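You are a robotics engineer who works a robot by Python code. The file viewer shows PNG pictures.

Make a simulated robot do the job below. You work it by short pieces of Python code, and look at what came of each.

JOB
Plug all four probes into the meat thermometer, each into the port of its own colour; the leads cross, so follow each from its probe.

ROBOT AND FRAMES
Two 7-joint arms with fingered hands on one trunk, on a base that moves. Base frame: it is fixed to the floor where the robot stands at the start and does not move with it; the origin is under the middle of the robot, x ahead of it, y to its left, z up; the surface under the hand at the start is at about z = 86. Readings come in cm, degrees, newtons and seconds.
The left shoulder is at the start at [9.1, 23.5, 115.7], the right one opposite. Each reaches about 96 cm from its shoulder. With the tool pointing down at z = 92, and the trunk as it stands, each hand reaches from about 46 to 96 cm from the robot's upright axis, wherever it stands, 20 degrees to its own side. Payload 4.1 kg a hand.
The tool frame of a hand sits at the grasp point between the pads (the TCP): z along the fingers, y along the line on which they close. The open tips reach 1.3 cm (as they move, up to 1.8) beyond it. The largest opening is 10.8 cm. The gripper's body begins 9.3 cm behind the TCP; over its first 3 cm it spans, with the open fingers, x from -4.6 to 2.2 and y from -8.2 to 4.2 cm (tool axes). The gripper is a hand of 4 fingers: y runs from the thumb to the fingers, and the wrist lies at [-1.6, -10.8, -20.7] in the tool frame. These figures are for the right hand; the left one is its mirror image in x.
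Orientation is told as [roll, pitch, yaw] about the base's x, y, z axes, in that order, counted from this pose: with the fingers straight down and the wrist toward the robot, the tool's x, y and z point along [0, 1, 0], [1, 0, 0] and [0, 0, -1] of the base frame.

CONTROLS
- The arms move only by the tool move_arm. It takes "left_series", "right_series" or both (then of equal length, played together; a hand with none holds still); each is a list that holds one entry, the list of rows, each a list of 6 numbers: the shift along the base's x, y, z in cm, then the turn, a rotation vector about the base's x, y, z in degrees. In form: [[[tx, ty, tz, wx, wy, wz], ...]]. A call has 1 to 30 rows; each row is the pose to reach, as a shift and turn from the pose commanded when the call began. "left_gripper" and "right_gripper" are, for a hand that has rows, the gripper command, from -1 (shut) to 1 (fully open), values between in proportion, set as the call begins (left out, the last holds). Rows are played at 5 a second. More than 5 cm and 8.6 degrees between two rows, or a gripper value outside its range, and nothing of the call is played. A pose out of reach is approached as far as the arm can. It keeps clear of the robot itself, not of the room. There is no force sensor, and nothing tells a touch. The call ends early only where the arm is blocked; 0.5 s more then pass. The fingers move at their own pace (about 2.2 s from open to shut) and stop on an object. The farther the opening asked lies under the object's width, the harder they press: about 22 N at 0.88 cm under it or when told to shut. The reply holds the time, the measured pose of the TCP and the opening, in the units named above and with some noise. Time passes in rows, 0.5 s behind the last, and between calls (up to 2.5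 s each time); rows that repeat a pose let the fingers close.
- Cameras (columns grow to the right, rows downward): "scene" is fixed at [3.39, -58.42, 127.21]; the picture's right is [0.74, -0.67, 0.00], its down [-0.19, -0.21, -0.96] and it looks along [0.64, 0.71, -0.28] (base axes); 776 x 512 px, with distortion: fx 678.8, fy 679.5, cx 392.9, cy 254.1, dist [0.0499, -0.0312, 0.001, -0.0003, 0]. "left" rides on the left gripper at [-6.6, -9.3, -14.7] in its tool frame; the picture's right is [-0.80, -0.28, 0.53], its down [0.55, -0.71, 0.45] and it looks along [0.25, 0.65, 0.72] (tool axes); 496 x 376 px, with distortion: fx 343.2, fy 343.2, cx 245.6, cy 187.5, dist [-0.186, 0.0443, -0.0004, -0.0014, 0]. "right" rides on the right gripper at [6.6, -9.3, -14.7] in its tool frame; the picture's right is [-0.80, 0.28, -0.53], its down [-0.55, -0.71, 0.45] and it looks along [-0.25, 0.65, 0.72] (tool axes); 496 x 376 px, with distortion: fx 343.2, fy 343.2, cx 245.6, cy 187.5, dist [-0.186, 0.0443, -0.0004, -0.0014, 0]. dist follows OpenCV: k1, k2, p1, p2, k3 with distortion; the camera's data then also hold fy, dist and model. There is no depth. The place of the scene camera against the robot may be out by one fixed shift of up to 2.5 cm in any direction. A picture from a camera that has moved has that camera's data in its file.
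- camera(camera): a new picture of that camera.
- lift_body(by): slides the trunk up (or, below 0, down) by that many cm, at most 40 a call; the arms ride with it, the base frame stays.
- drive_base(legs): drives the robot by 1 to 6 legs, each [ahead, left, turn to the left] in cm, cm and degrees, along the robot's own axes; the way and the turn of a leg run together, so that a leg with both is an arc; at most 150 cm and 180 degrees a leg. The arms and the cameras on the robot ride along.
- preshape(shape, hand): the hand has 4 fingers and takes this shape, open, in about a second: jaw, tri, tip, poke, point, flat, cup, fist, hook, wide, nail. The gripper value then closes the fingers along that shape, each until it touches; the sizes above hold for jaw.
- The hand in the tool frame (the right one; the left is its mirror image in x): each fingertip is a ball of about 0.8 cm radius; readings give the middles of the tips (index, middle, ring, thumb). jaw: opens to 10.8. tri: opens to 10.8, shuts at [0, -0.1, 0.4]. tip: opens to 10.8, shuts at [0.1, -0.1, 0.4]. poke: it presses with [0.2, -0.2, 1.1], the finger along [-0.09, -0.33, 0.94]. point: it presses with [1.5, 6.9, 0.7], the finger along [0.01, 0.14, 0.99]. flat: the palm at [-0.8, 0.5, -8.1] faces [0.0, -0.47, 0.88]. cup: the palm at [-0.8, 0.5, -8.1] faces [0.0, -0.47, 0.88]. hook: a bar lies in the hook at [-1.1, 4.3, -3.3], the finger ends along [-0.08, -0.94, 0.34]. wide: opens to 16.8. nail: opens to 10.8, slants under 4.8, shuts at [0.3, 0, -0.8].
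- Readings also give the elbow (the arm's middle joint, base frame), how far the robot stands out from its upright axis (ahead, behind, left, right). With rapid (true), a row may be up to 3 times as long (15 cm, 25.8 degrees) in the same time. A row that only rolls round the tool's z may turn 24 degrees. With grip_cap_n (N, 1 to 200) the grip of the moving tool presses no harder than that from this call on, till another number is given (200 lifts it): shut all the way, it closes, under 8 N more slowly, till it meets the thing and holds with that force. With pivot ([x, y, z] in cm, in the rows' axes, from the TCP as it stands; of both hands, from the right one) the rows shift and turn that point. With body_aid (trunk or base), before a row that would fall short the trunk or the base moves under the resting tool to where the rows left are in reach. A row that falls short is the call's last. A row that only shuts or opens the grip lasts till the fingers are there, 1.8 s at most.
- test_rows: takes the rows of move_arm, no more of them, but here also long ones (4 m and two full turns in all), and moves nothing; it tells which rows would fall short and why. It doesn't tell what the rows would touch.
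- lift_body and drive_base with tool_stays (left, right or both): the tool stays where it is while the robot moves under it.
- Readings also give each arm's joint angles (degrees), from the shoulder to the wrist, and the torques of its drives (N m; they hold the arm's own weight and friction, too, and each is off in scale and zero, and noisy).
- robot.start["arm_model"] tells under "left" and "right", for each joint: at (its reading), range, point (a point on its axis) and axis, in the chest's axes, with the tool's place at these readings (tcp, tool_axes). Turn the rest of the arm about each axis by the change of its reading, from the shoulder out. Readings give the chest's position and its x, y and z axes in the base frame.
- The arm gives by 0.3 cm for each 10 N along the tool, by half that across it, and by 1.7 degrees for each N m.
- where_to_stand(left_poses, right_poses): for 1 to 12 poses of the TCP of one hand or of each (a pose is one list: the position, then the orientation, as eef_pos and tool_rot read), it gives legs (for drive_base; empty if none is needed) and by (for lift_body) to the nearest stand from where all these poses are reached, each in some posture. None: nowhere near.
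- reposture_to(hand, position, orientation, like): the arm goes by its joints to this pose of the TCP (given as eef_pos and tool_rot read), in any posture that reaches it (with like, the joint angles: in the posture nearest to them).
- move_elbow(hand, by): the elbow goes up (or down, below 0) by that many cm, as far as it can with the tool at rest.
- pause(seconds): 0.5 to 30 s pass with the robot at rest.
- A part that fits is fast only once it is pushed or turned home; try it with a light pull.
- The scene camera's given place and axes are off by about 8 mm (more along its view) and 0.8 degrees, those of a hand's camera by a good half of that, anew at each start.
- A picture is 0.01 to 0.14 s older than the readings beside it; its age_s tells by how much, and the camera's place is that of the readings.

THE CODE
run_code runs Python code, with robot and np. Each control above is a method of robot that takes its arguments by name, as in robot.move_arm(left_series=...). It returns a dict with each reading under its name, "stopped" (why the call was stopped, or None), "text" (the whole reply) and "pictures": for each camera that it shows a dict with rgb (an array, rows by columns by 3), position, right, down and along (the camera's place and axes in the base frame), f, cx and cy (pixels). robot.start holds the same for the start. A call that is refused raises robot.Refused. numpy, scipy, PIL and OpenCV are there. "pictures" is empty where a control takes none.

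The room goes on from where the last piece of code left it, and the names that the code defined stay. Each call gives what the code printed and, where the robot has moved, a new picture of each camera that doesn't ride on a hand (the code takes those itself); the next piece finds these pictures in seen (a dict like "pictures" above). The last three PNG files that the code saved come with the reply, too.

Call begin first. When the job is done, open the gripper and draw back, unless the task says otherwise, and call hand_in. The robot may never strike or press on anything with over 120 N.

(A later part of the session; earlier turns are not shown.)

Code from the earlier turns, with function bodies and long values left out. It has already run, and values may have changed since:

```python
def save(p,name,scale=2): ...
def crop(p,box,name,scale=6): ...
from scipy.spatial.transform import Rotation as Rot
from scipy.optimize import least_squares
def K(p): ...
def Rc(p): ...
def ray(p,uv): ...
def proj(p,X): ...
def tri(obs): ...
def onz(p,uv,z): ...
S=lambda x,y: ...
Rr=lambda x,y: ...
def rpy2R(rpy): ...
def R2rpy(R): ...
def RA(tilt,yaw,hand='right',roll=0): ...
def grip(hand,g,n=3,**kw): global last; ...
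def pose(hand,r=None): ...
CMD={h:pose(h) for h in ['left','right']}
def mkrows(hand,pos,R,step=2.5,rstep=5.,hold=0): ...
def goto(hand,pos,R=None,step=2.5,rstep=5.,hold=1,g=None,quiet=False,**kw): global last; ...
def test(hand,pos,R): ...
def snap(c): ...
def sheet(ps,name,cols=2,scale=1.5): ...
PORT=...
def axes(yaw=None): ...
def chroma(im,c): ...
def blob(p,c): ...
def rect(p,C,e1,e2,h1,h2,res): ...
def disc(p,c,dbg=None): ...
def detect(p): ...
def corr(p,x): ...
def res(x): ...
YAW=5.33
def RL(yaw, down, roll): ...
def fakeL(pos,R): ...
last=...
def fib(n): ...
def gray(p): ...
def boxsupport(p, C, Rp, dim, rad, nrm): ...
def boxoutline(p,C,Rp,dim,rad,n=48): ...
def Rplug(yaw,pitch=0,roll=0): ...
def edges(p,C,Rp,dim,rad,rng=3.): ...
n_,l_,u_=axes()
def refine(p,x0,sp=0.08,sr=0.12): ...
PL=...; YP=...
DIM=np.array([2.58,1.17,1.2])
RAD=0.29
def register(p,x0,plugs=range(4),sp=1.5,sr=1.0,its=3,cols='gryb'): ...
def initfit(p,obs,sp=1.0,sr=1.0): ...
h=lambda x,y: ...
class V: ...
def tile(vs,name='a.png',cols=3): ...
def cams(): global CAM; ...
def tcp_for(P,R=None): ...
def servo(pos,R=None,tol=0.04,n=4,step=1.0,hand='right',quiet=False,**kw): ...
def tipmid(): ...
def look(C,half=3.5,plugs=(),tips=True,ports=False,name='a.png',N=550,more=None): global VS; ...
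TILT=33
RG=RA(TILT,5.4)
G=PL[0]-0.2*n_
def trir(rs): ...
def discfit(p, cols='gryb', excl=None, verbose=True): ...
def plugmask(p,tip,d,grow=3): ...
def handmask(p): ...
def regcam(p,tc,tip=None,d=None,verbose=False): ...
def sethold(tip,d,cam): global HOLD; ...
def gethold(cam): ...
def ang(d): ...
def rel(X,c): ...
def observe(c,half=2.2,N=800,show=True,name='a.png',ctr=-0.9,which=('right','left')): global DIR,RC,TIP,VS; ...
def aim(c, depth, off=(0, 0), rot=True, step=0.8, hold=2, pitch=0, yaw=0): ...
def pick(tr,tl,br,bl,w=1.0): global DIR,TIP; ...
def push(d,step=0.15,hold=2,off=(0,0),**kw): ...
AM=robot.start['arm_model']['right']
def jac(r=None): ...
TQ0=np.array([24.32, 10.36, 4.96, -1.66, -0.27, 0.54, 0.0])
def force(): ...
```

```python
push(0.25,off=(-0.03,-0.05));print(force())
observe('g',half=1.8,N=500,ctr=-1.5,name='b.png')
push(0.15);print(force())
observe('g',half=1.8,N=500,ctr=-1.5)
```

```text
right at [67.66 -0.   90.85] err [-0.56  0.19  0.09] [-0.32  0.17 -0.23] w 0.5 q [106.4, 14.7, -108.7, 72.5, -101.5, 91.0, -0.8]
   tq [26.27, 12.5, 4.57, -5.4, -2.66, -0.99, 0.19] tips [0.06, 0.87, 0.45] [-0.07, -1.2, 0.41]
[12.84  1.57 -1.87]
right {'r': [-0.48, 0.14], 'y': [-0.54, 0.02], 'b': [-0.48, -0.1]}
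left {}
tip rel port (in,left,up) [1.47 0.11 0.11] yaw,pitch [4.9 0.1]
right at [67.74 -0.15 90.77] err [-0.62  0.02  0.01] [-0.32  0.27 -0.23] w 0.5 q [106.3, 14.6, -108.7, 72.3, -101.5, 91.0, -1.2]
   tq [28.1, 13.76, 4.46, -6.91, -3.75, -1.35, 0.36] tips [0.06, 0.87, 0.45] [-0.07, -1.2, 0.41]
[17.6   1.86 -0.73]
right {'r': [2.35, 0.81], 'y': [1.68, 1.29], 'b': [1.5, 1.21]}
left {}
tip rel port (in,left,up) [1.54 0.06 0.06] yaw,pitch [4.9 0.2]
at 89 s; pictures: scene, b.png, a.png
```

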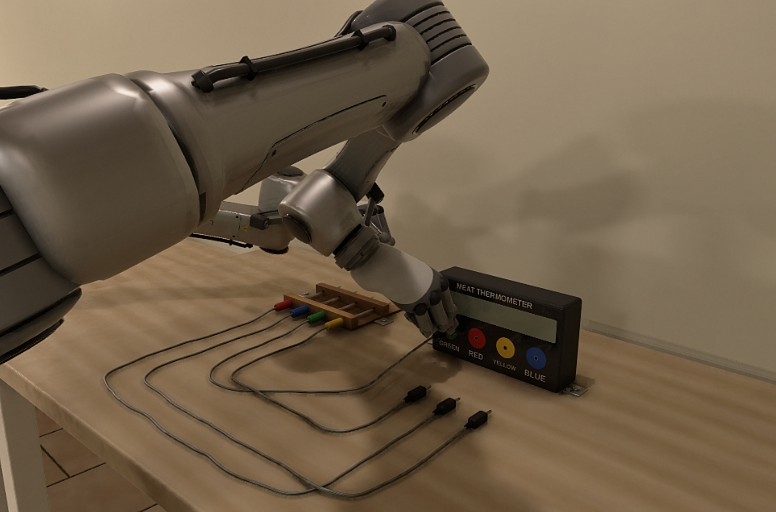

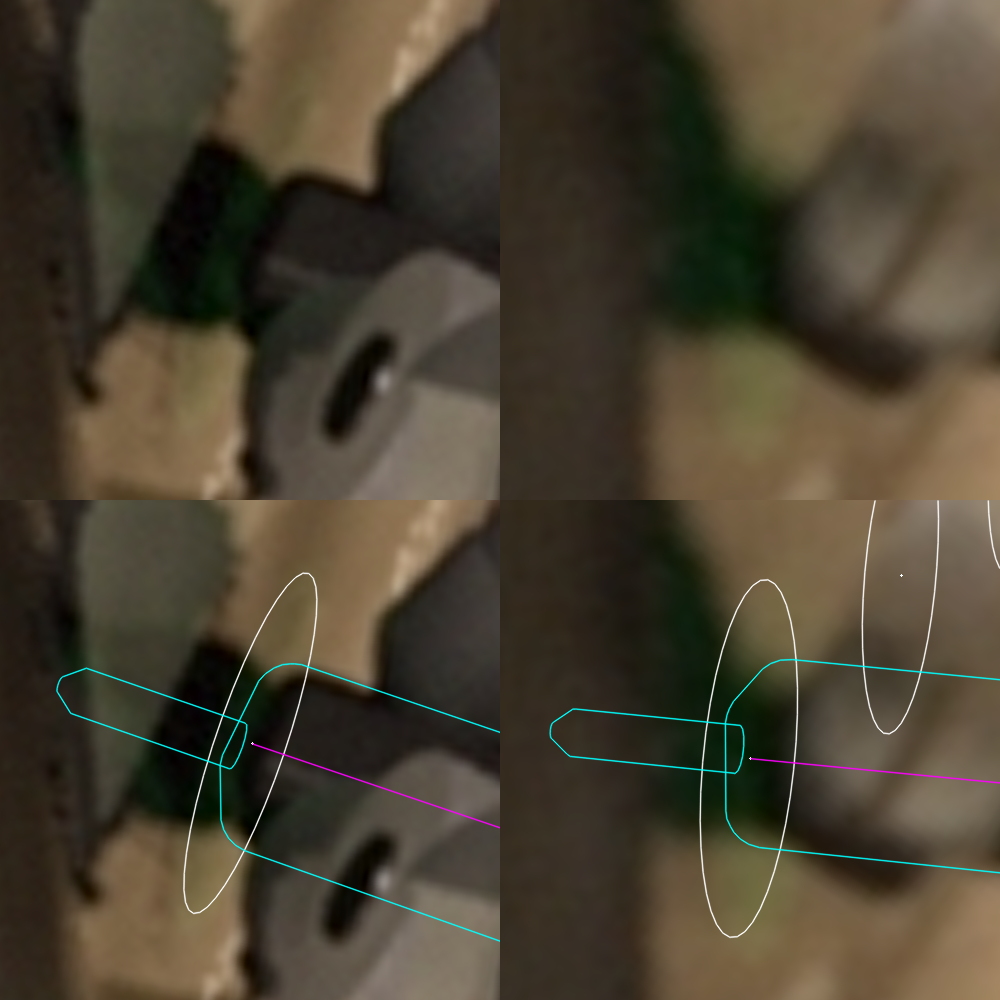

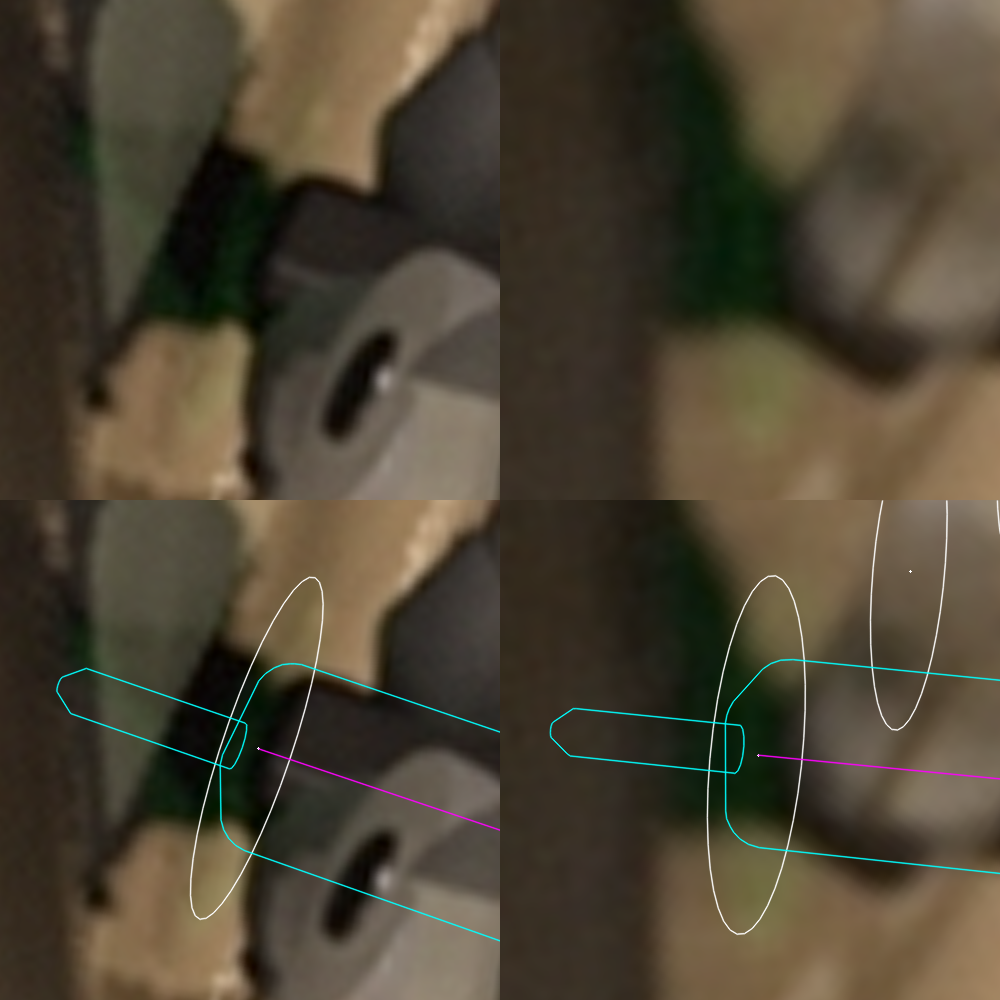

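```python
push(-0.5,step=0.2);print(force())
push(-0.15);print(force())
observe('g',half=1.8,N=500,ctr=-1.5,name='b.png')
push(0.15);print(force())
r=grip('right',-0.55,4);print(r['right_gripper_width'])
goto('right',CMD['right'][0]-1.0*n_+[0,0,2.5],step=0.8,hold=0)
goto('right',CMD['right'][0]-6*n_+[0,0,2.],step=1.5,hold=2)
DONE=['g']
def check(cs,half=3,N=550,name='a.png'):
    cams();RC={k:regcam(CAM[k],cs[0],None,None,True) for k in ['right','left']};RC['scene']=CAM['scene'];vs=[];raw=[]
    for k in RC:
        C=np.mean([PORT[c] for c in cs],0)-1.3*n_
        v=V(RC[k],C,half,N);raw.append(V(RC[k],C,half,N))
        for c in cs: v.plug(PORT[c]-1.3*n_,Rplug(YAW))
        vs.append(v)
    tile(raw+vs,name)
check('g')
```

```text
right at [67.7  -0.12 90.82] err [-0.17  0.1   0.06] [-0.32 -0.03 -0.13] w 0.5 q [106.5, 14.8, -108.7, 73.0, -101.6, 91.0, -0.5]
   tq [24.98, 12.23, 4.32, -3.75, -1.78, -0.26, 0.1] tips [0.16, 0.92, 0.51] [-0.07, -1.2, 0.41]
[ 7.97  0.02 -1.77]
right at [67.67 -0.14 90.81] err [-0.05  0.09  0.05] [-0.22  0.08 -0.13] w 0.5 q [106.5, 14.9, -108.7, 73.3, -101.6, 91.0, -0.3]
   tq [24.73, 11.2, 4.32, -2.96, -0.96, 0.15, 0.04] tips [0.16, 0.92, 0.51] [-0.07, -1.2, 0.41]
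[ 3.99 -0.21 -1.22]
right {'r': [1.03, -1.41], 'y': [0.74, -0.84], 'b': [0.66, -0.76]}
left {'g': [2.78, 0.08]}
tip rel port (in,left,up) [ 1.42 -0.01  0.01] yaw,pitch [5.  0.2]
right at [67.68 -0.13 90.81] err [-0.19  0.09  0.05] [-0.12 -0.12 -0.33] w 0.5 q [106.5, 14.9, -108.7, 73.1, -101.6, 91.0, -0.4]
   tq [25.15, 10.64, 4.65, -3.19, -1.18, -0.1, 0.07] tips [0.16, 0.92, 0.51] [-0.07, -1.2, 0.41]
[ 5.08  0.73 -0.99]
2.8
right at [66.83 -0.08 93.14] err [-0.04  0.23 -0.12] [-0.12 -0.12 -0.33] w 2.8 q [108.7, 16.5, -107.7, 76.0, -100.3, 92.5, 0.1]
right at [60.97 -0.91 95.24] err [ 0.07 -0.04 -0.02] [-0.22 -0.12 -0.23] w 2.78 q [112.8, 19.4, -106.8, 88.9, -96.9, 95.1, 8.7]
right {'g': [-0.44, -1.44], 'r': [-0.3, -1.7], 'y': [-0.3, -1.52], 'b': [-0.37, -1.34]}
left {'r': [1.92, 0.34], 'y': [1.98, 0.51]}
at 97 s; pictures: scene, b.png, a.png
```

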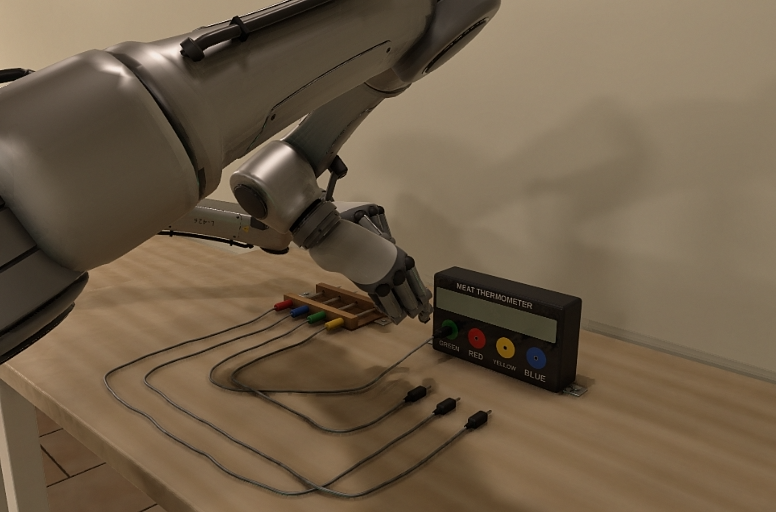

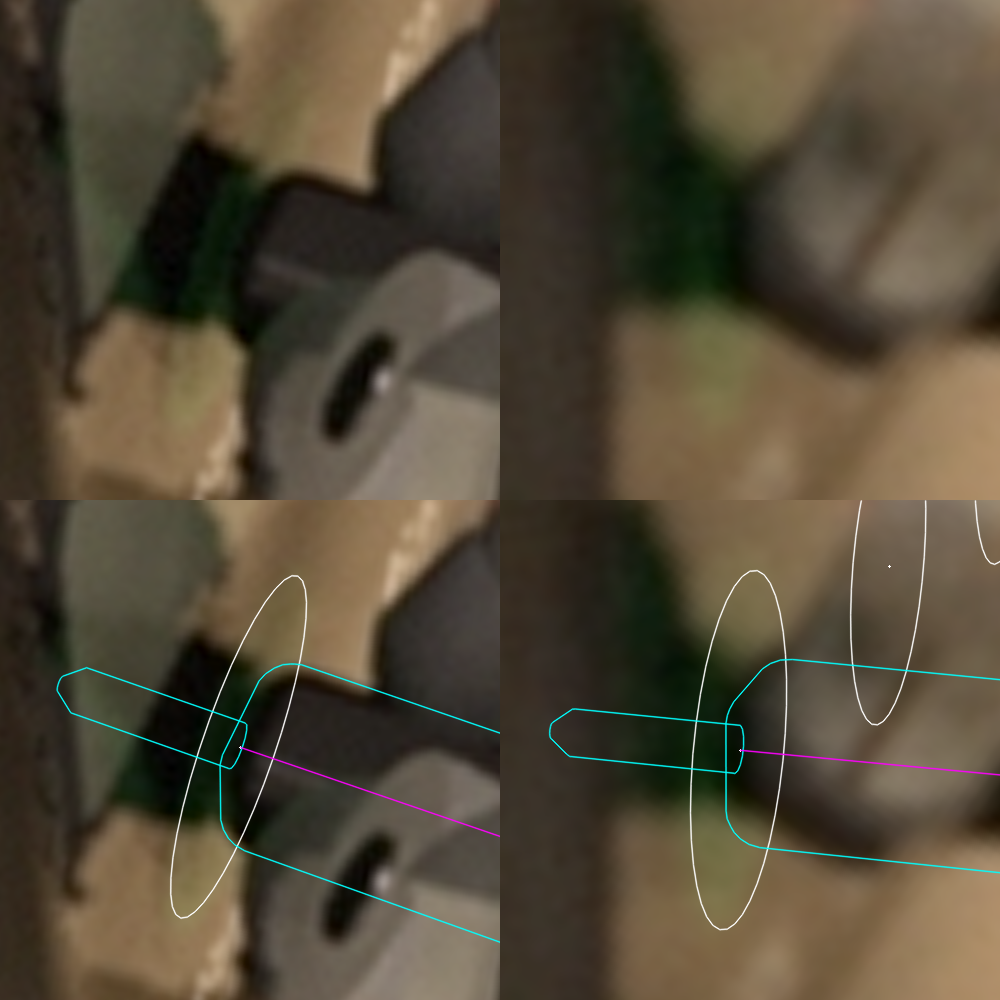

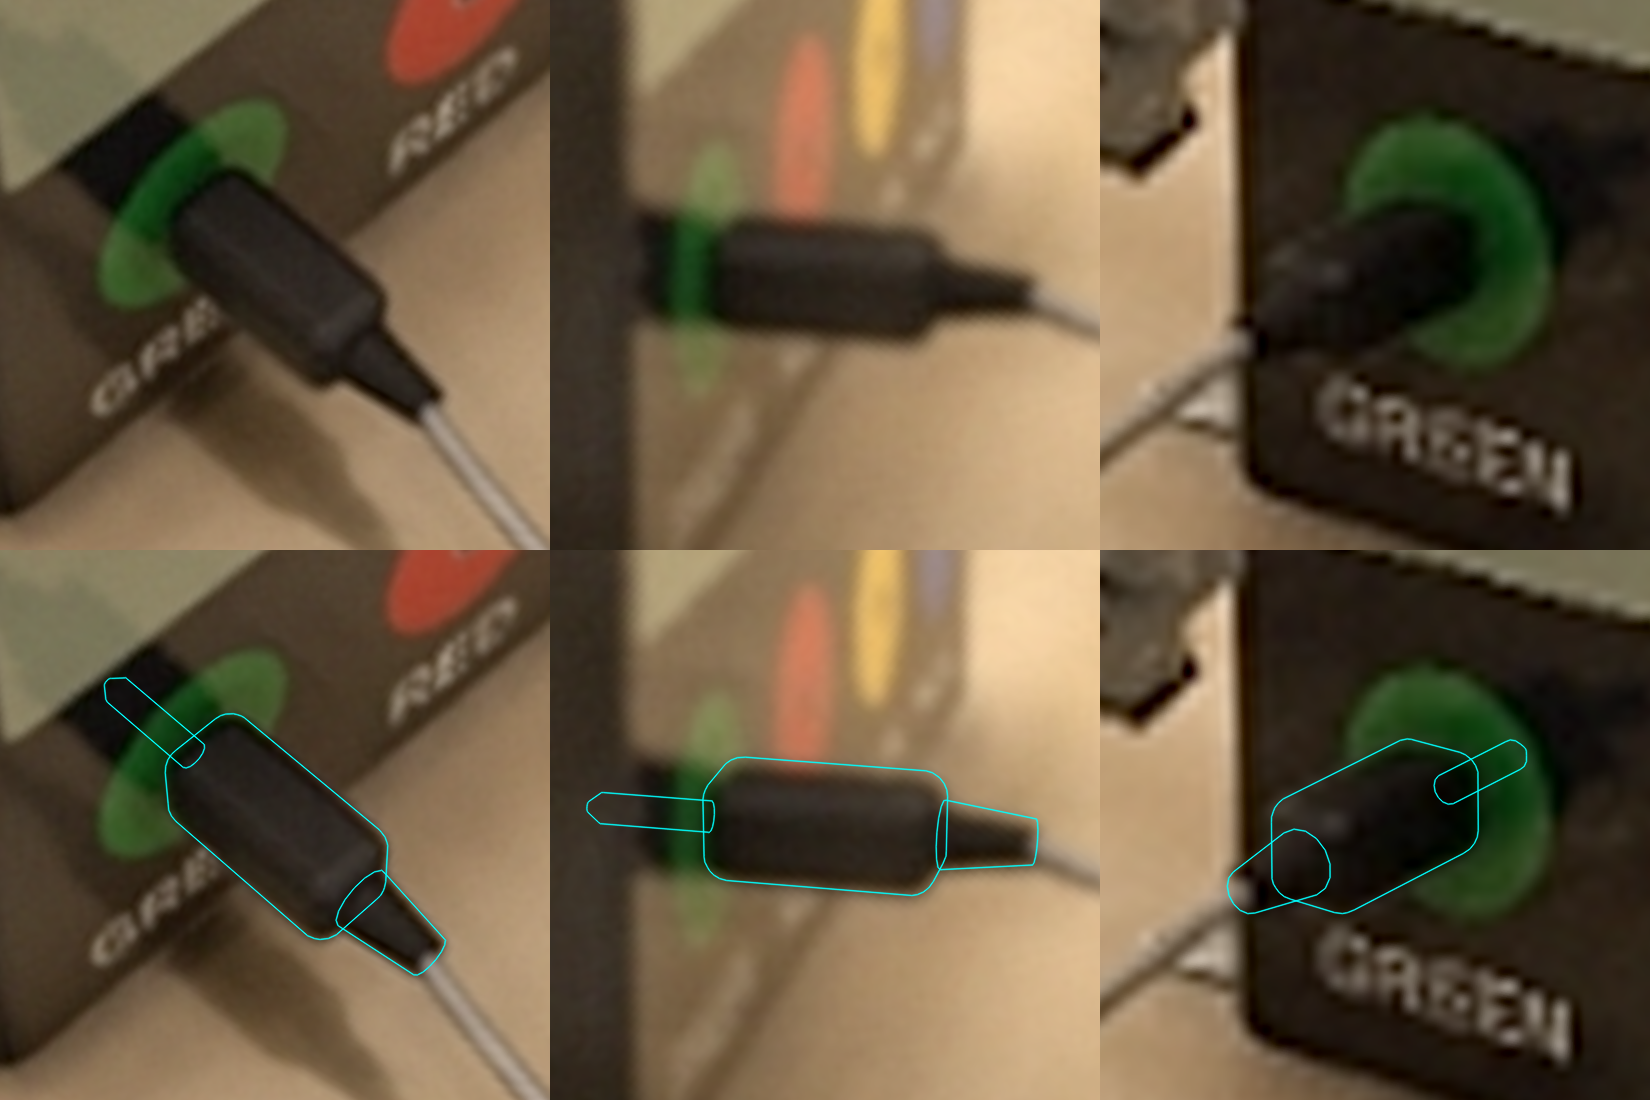

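```python
def fitplug(j):
    cams();RCs={k:regcam(CAM[k],'y',None,None,True) for k in ['right','left']};RCs['scene']=CAM['scene']
    x=np.r_[PL[j][:2],YP[j]]
    for it in range(3):
        E={k:edges(RCs[k],np.r_[x[:2],PL[j][2]],Rplug(x[2]),DIM,RAD,rng=4) for k in RCs}
        ff=least_squares(lambda x:np.concatenate([boxsupport(RCs[k],np.r_[x[:2],PL[j][2]],Rplug(x[2]),DIM,RAD,e[:,2:])[0]-(e[:,:2]*e[:,2:]).sum(1) for k,e in E.items() if len(e)]),x,loss='cauchy',f_scale=0.5);x=ff.x
    print('plug',j,'was',PL[j],YP[j],'now',x,{k:len(e) for k,e in E.items()},np.median(abs(ff.fun)))
    return np.r_[x[:2],PL[j][2]],x[2]
goto('right',tcp_for(PL[1]+[-2.5,-1,5]),RG,hold=2,g=-0.5)
goto('left',CMD['left'][0]+[-1.5,-3,0],step=1,hold=2)
C,y=fitplug(1)
look(C,half=4,plugs=[(C,Rplug(y))])
```

```text
right at [54.66 -6.42 92.06] err [-0.07 -0.02 -0.09] [-0.39 -0.14 -0.1 ] w 2.96 q [111.7, 24.8, -109.3, 108.0, -101.5, 93.3, 19.0]
left at [66.56  9.86 94.9 ] err [ 0.06 -0.14 -0.1 ] [-0.04  0.15  0.28] w 0.02 q [55.7, 55.6, -64.4, 81.9, -22.6, 42.5, 89.4]
right {'r': [-1.17, -1.35], 'y': [-0.71, -1.35], 'b': [-0.39, -1.37]}
left {'g': [-0.06, 0.29], 'r': [0.17, 0.2], 'y': [0.32, 0.4]}
plug 1 was [57.47 -5.37 86.86] 5.934128019568661 now [57.42 -5.4   6.05] {'right': 40, 'left': 43, 'scene': 46} 0.23343524260023152
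at 100 s; pictures: scene, a.png
```

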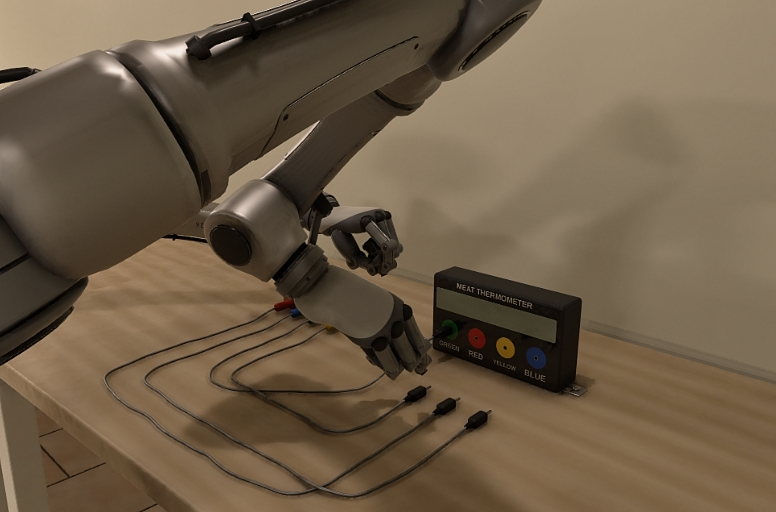

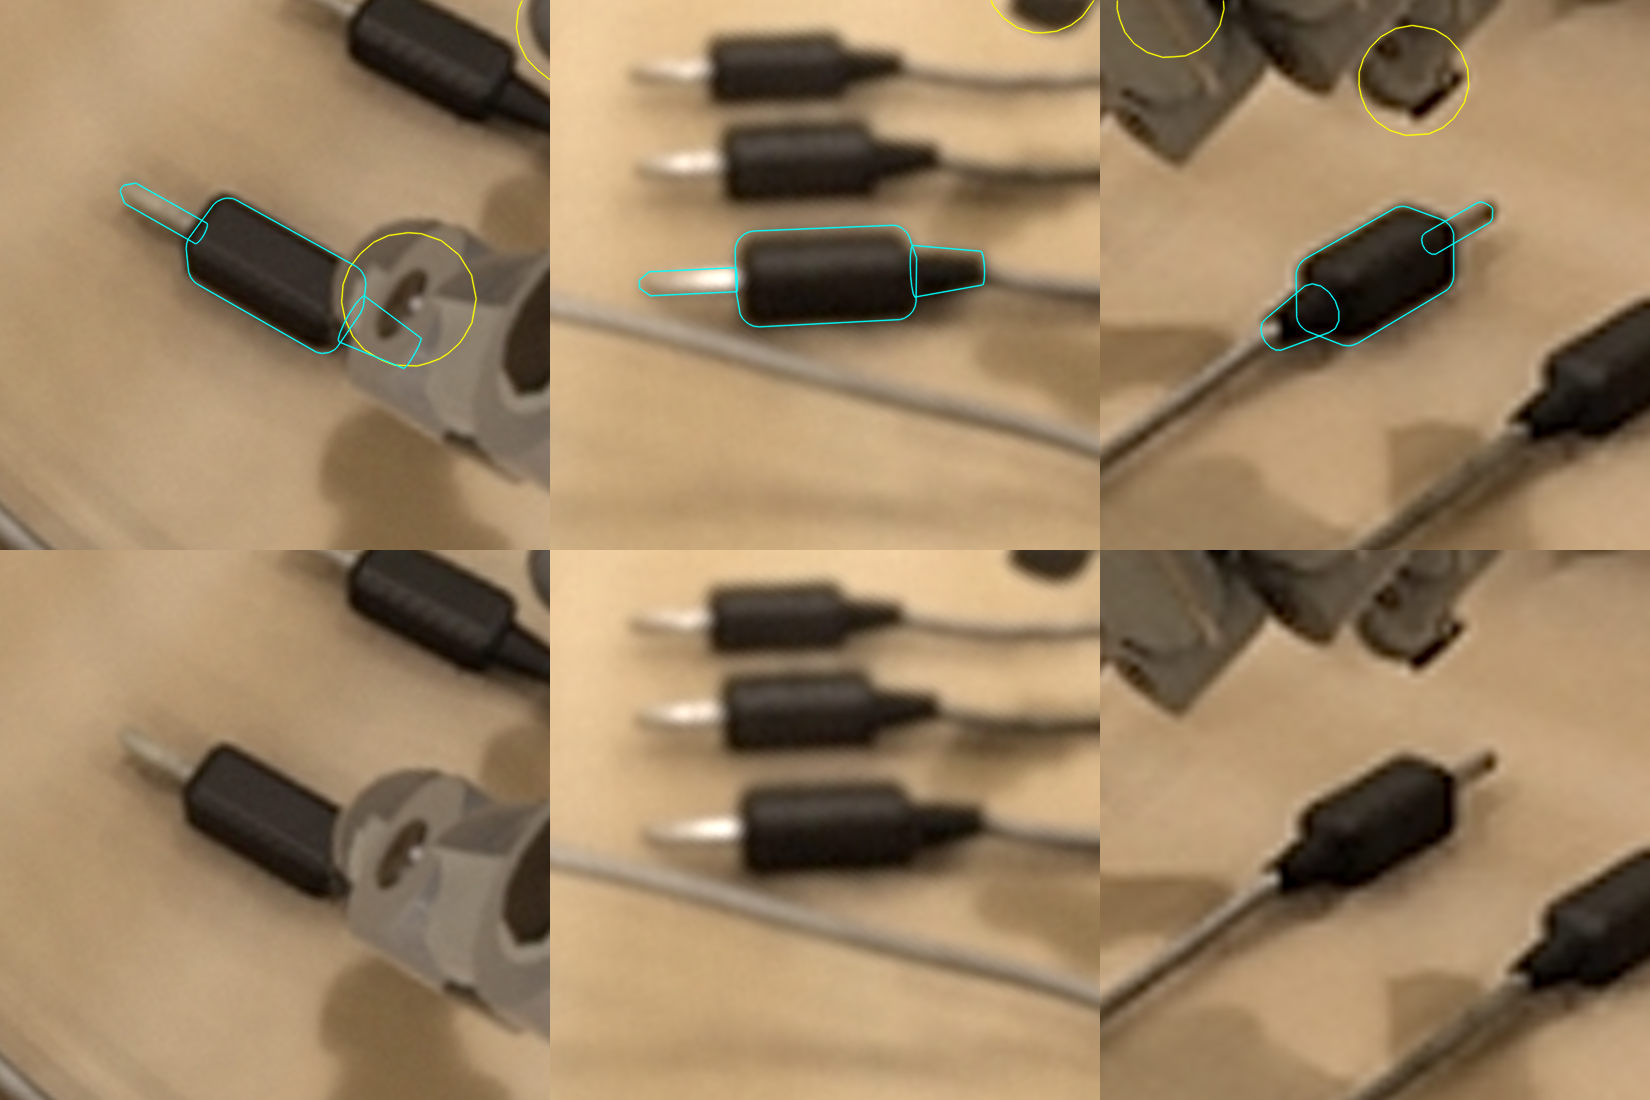

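```python
def descend(C,y,g=-0.55):
    global RG,G
    RG=RA(TILT,y);G=C-0.28*Rplug(y)[:,0]-0.08*Rplug(y)[:,1]
    goto('right',tcp_for(G+[0,0,3.5]),RG,hold=1,g=g)
    servo(tcp_for(G+[0,0,1.6]),n=2)
    servo(tcp_for(G+[0,0,0.32]),step=0.4,n=3)
    print(tipmid(),last['right_joint torques'])
    look(G,plugs=[(C,Rplug(y))])
descend(C,5.6)
```

```text
right at [56.78 -5.64 90.68] err [-0.12 -0.11  0.03] [-0.39 -0.14 -0.3 ] w 2.57 q [110.0, 23.2, -110.0, 103.0, -102.9, 92.1, 16.4]
servo 1 at [56.84 -5.44 88.83] miss [-0.06  0.09  0.08] [-0.13  0.29  0.2 ] cmd-meas [ 0.19 -0.21 -0.14] w 2.57
servo 2 at [57.06 -5.64 87.51] miss [ 0.16 -0.11  0.04] [-0.18 -0.22  0.2 ] cmd-meas [-0.06  0.07 -0.01] w 2.57
[57.2  -5.61 87.19] [22.01, 7.88, 4.77, -0.58, 0.05, 0.65, -0.08]
at 106 s; pictures: scene, a.png
```

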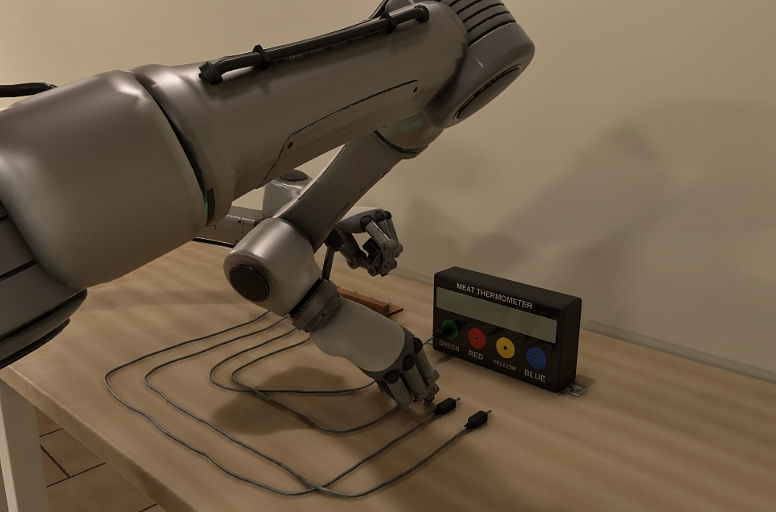

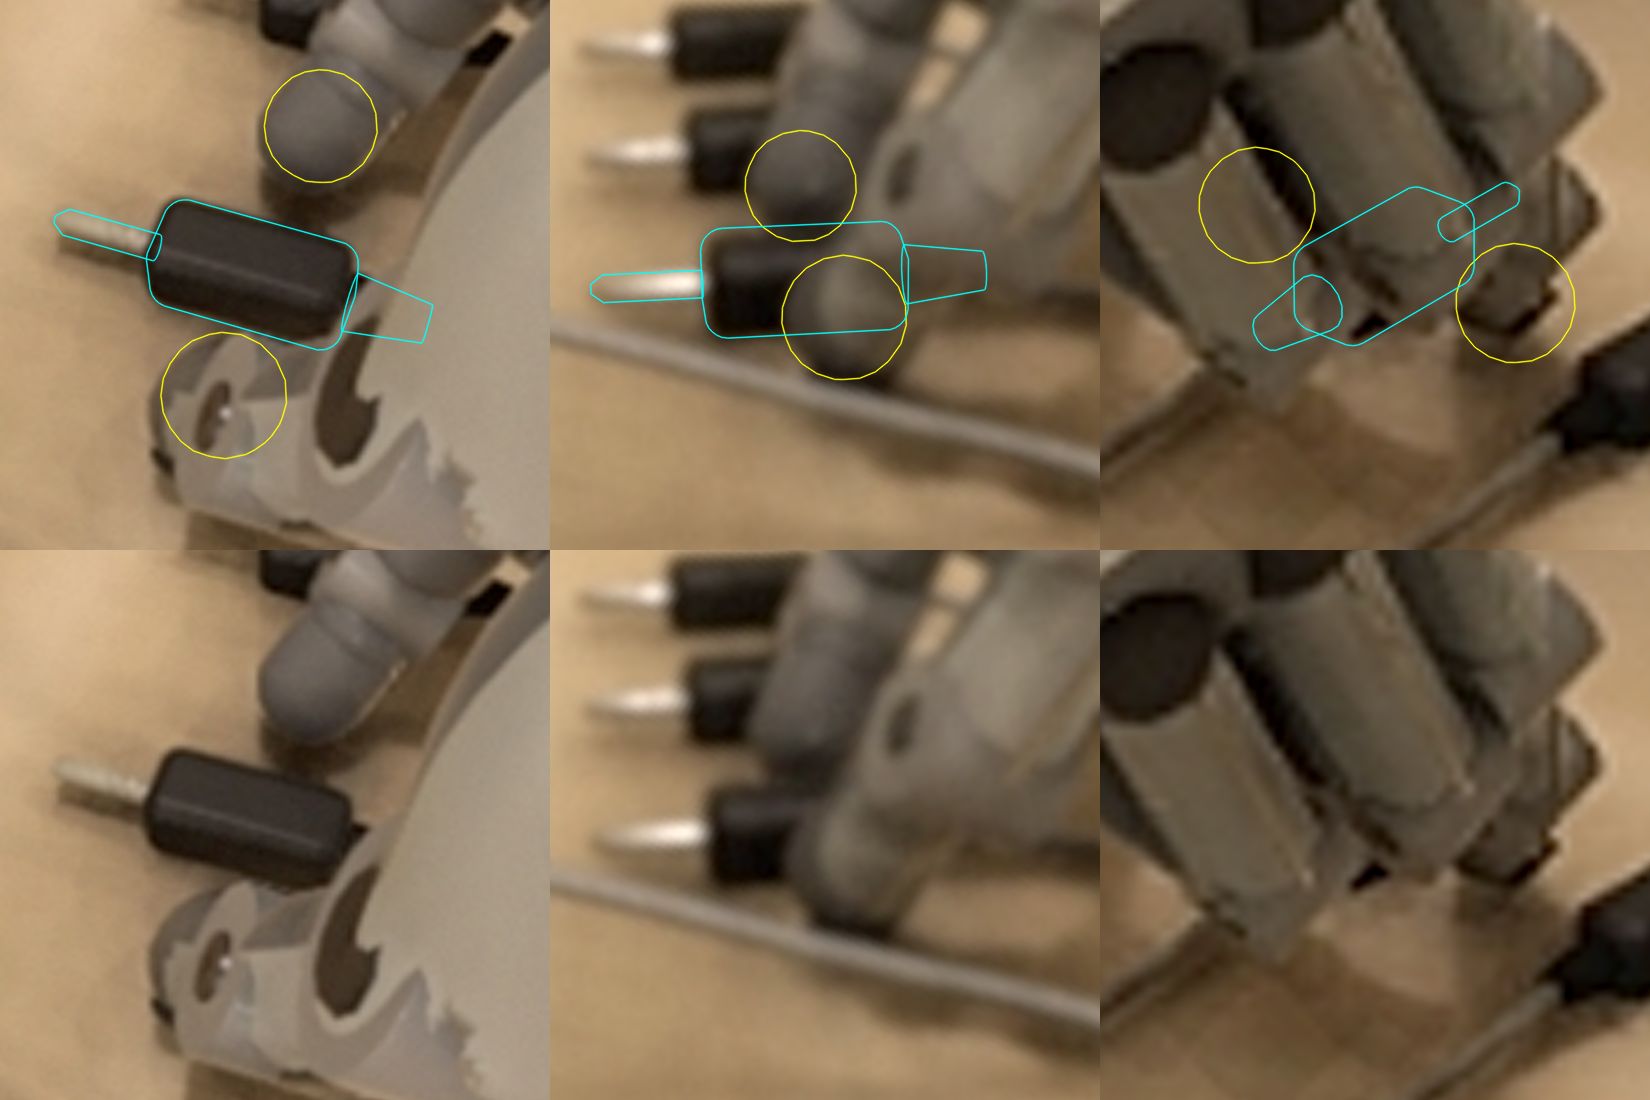

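```python
goto('right',CMD['right'][0]+[-0.1,0,-0.07],hold=1)
def close_lift(c):
    r=grip('right',-1,4,grip_cap_n=5);print(r['right_gripper_width'],r['right_fingertips'],r['right_eef_pos'])
    r=grip('right',-1,4,grip_cap_n=20);print(r['right_gripper_width'],r['right_fingertips'],r['right_eef_pos'])
    goto('right',CMD['right'][0]+[0.5,0.05,1.6],step=0.5,hold=0)
    goto('right',CMD['right'][0]+[2.0,0.2,1.7],step=0.8,hold=1)
    observe(c,show=False)
    aim(c,-3.5,rot=False,step=1.0)
    observe(c,half=2.5,N=700)
HOLD0=HOLD
close_lift('y')
```

```text
right at [57.04 -5.67 87.5 ] err [ 0.14 -0.1   0.07] [-0.11 -0.27 -0.14] w 2.59 q [106.9, 21.3, -111.5, 101.6, -105.8, 90.9, 18.0]
0.79 [[0.05, 1.18, 0.41], [-0.87, -0.45, -5.75], [-2.71, -0.72, -6.48], [0.04, -1.17, 0.39]] [56.91, -5.62, 87.36]
0.65 [[0.05, 1.18, 0.41], [-0.9, -0.31, -6.33], [-2.69, -0.52, -6.98], [0.09, -1.07, 0.28]] [56.91, -5.62, 87.35]
right at [57.44 -5.57 89.1 ] err [ 0.04 -0.05  0.07] [-0.12 -0.17 -0.14] w 0.0 q [108.3, 22.5, -110.8, 101.7, -104.8, 91.2, 16.2]
right at [59.4  -5.45 90.92] err [ 0.   -0.13  0.19] [-0.22 -0.18 -0.14] w 0.0 q [109.5, 23.8, -110.1, 99.2, -104.0, 90.8, 12.0]
right {'g': [-1.62, -1.98], 'r': [-0.9, -2.0], 'y': [-0.75, -1.89], 'b': [-0.68, -1.8]}
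left {'r': [0.19, 0.26], 'y': [0.37, 0.4]}
tip rel port (in,left,up) [-7.41  4.82  0.06] yaw,pitch [10.6 -0.6]
right at [63.68 -9.89 90.6 ] err [-0.05 -0.13 -0.07] [-0.22 -0.18 -0.14] w 0.0 q [108.1, 29.5, -112.7, 96.7, -107.6, 86.6, 5.7]
right {'r': [-2.56, 0.99], 'y': [-2.22, 0.77], 'b': [-2.11, 0.65]}
left {'r': [0.18, 0.13], 'y': [0.37, 0.33]}
tip rel port (in,left,up) [-3.41 -0.04 -0.18] yaw,pitch [10.5 -0.6]
at 115 s; pictures: scene, a.png
```

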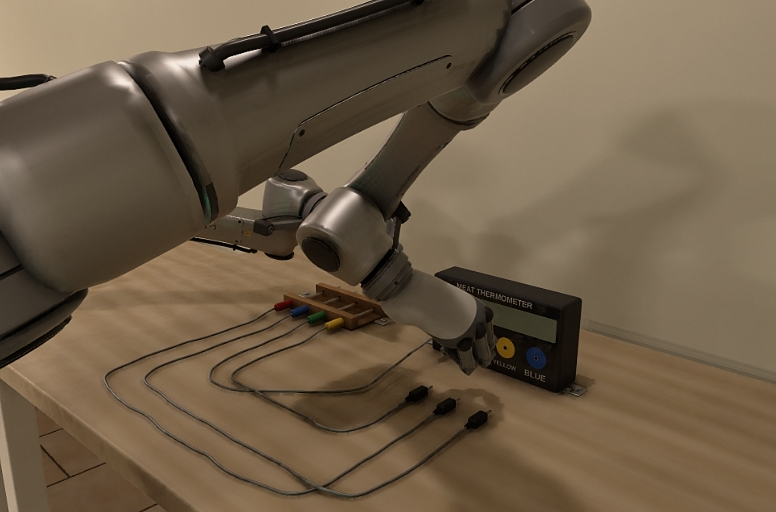

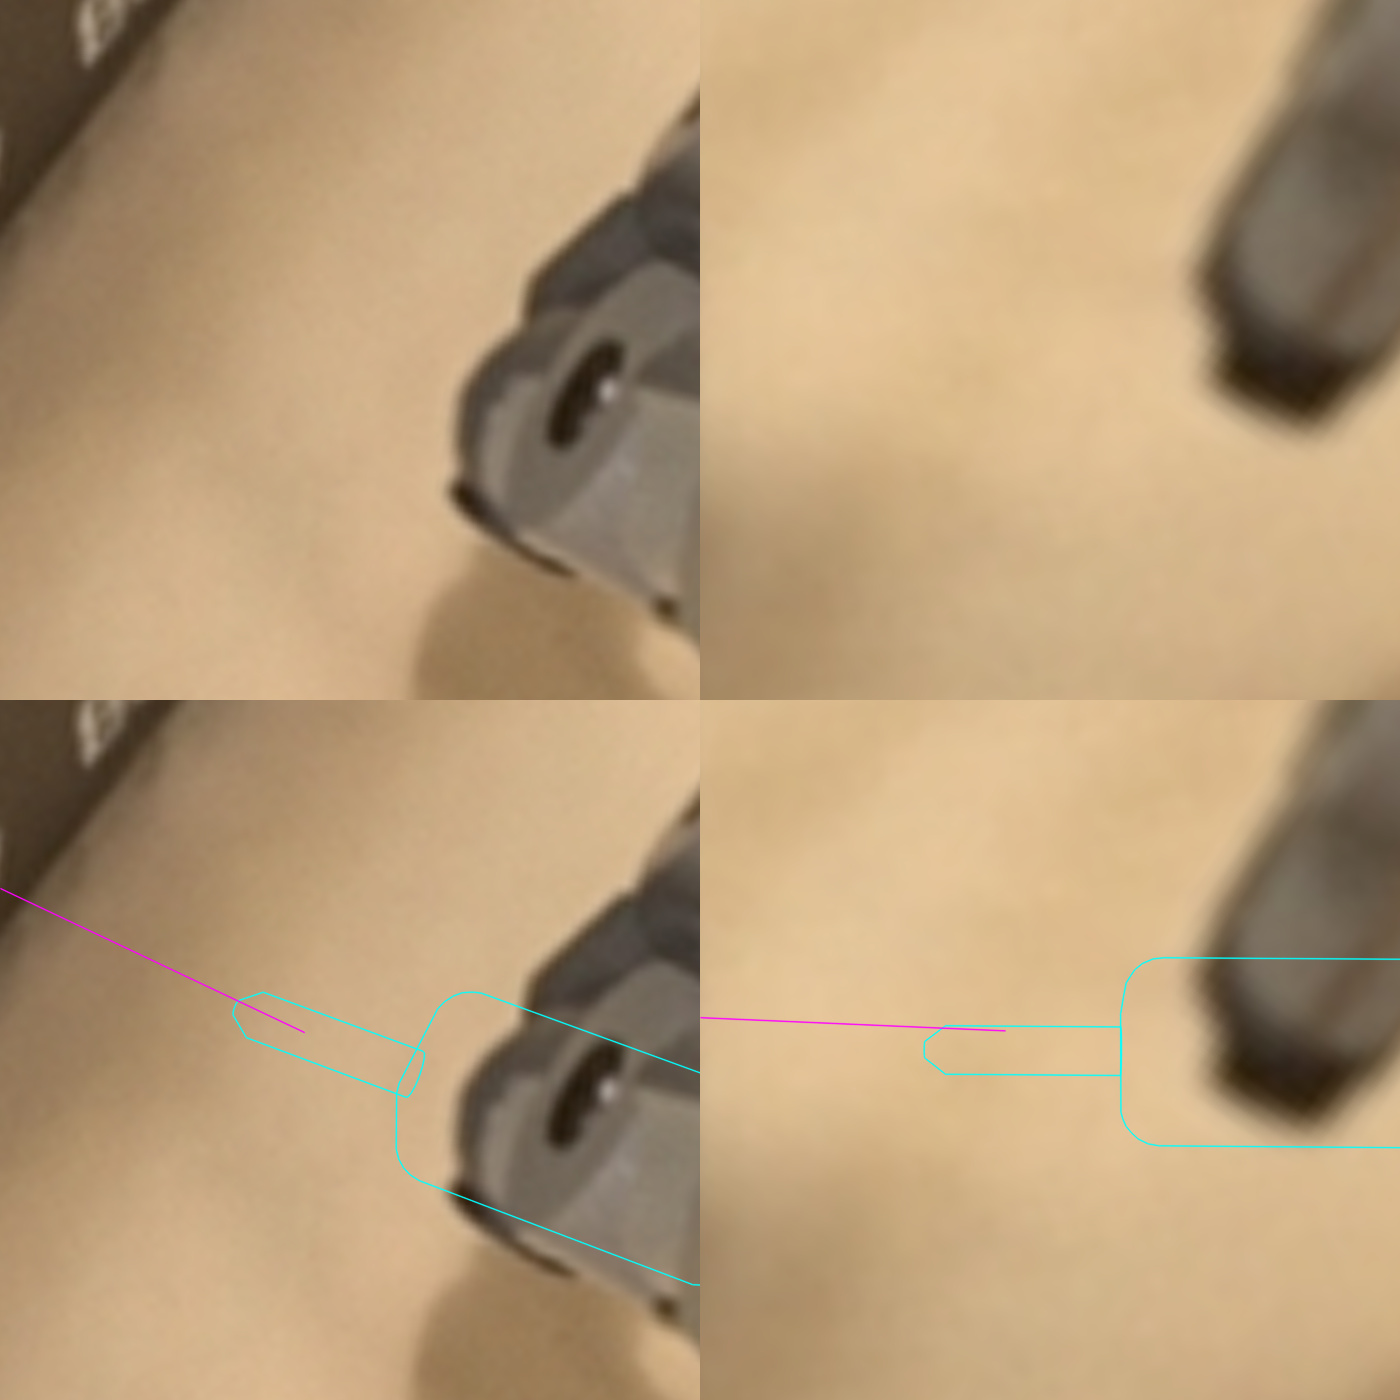

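```python
goto('right',tcp_for(PL[1]+[-2.5,-1,5]),RG,hold=2,g=-0.5)
C,y=fitplug(1)
look(C,half=3,plugs=[(C,Rplug(y))])
```

```text
right at [54.54 -6.29 91.98] err [-0.19  0.11 -0.17] [-0.27 -0.33  0.2 ] w 2.53 q [111.6, 24.8, -109.2, 108.5, -101.9, 93.3, 19.4]
right {'r': [-0.82, -1.91], 'y': [-0.56, -1.83], 'b': [-0.39, -1.75]}
left {'g': [0.21, 0.49], 'r': [0.23, 0.34], 'y': [0.38, 0.39]}
plug 1 was [57.47 -5.37 86.86] 5.934128019568661 now [57.62 -5.47  5.64] {'right': 48, 'left': 42, 'scene': 46} 0.23018308872704552
at 116 s; pictures: scene, a.png
```

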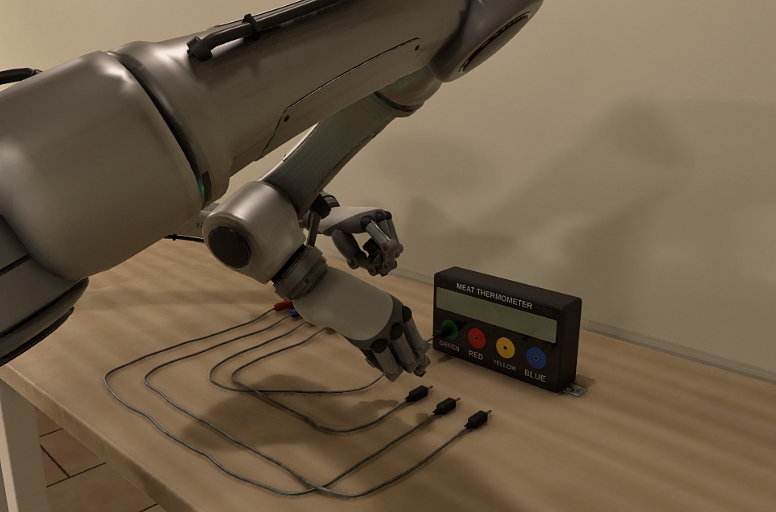

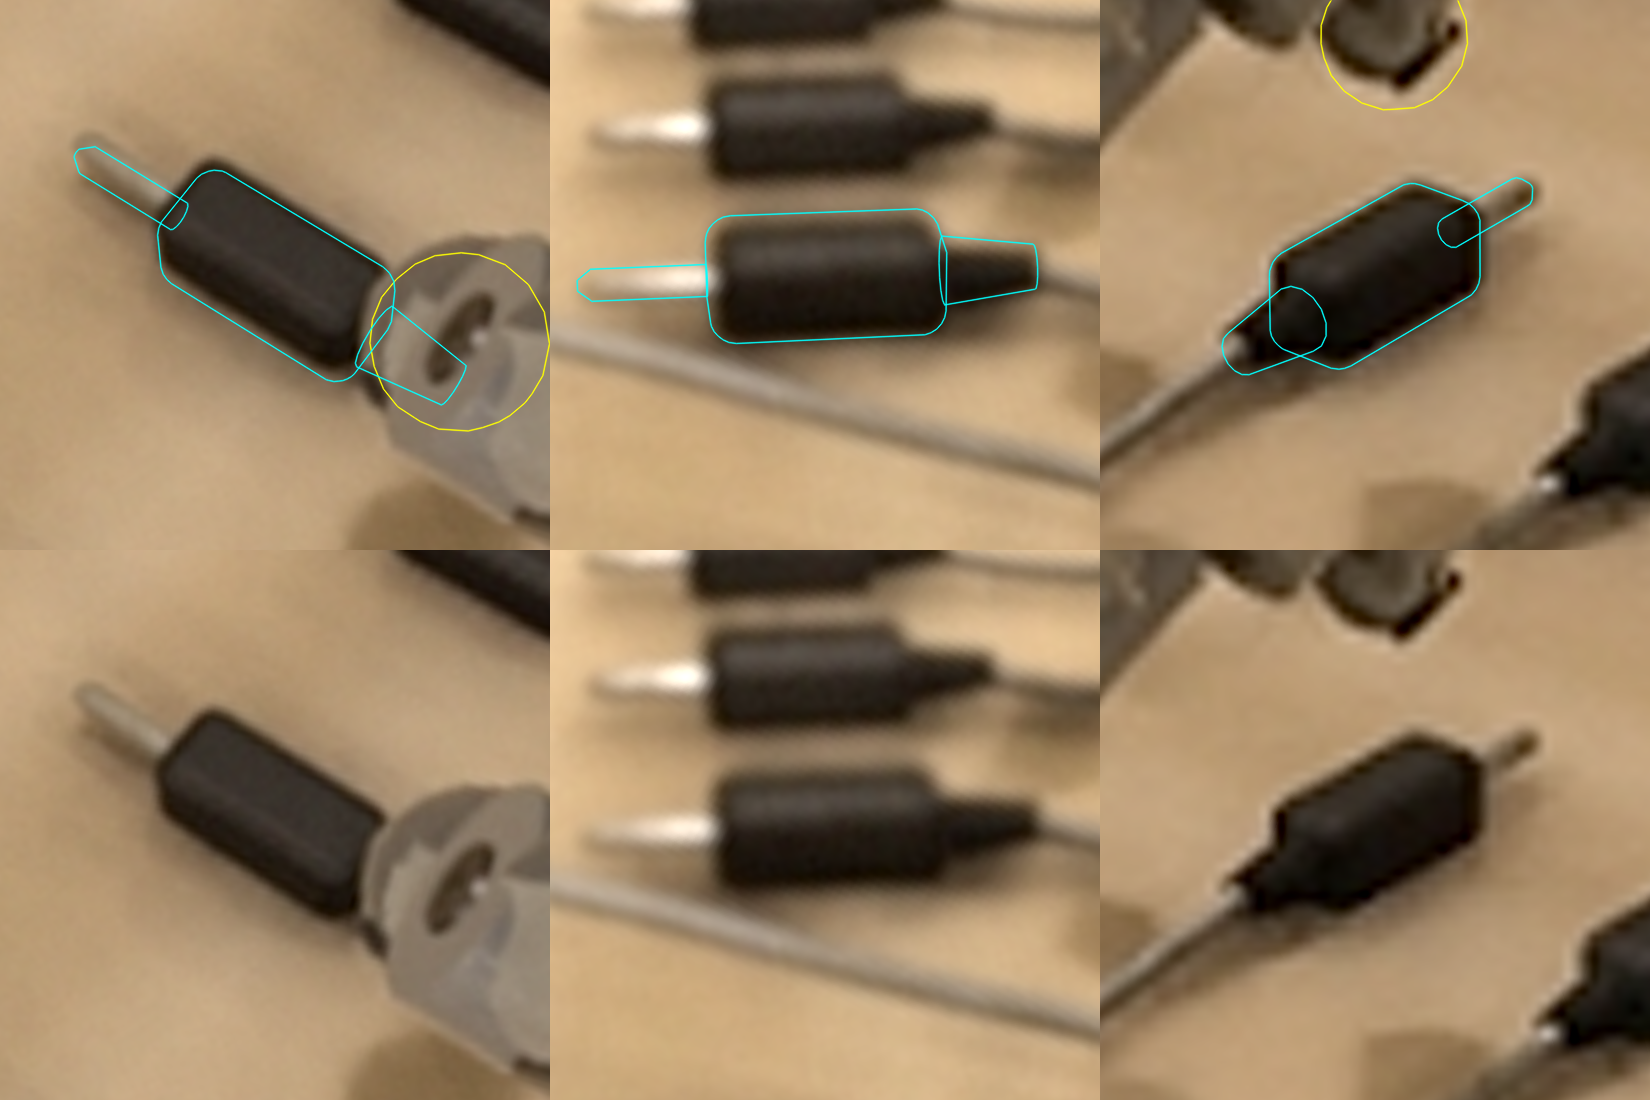

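```python
PL[1]=C;YP[1]=y
def zero():
    global TQ0,last
    t=[last['right_joint torques']]
    for i in range(2): last=robot.pause(seconds=0.5);t.append(last['right_joint torques'])
    TQ0=np.mean(t,0)
def descend(C,y,g=-0.55,back=0.25):
    global RG,G
    RG=RA(TILT,y);G=C-back*Rplug(y)[:,0]
    goto('right',tcp_for(G+[0,0,3.5]),RG,hold=1,g=g)
    servo(tcp_for(G+[0,0,1.6]),n=1)
    servo(tcp_for(G+[0,0,0.7]),step=0.4,n=1)
    zero()
    for i in range(9):
        e=(tcp_for(G)-pose('right')[0])*0.5;e[2]=-0.12
        goto('right',CMD['right'][0]+e,hold=1,quiet=True)
        F=force();print('cmd z',CMD['right'][0][2].round(2),'tips',tipmid(),'F',F,last['right_fingertips'][0],last['right_fingertips'][3])
        if F[2]<-2.5: break
    look(G,plugs=[(C,Rplug(y))])
descend(C,5.5)
```

```text
right at [57.03 -5.51 90.75] err [-0.09  0.01  0.1 ] [-0.38 -0.24 -0.3 ] w 2.33 q [109.9, 23.4, -109.8, 102.7, -103.0, 92.1, 15.9]
servo 0 at [57.23 -5.48 88.71] miss [ 0.11  0.04 -0.04] [-0.02  0.2   0.2 ] cmd-meas [-0.02 -0.04 -0.06] w 2.33
servo 0 at [56.91 -5.41 87.68] miss [-0.21  0.11 -0.17] [ 0.31 -0.07  0.2 ] cmd-meas [ 0.19 -0.15  0.11] w 2.33
cmd z 87.67 tips [57.43 -5.51 87.12] F [ 0.13 -0.14 -0.65] [0.01, 1.97, 0.51] [-0.12, -2.15, 0.47]
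cmd z 87.55 tips [57.29 -5.32 87.08] F [-0.06 -0.03 -0.2 ] [0.01, 1.97, 0.51] [-0.12, -2.15, 0.47]
cmd z 87.43 tips [57.11 -5.45 87.01] F [-0.14 -0.11 -0.72] [0.01, 1.97, 0.51] [-0.12, -2.15, 0.47]
cmd z 87.31 tips [57.36 -5.45 87.07] F [ 0.84 -0.62 -2.67] [0.01, 1.97, 0.51] [-0.06, -2.05, 0.31]
at 123 s; pictures: scene, a.png
```

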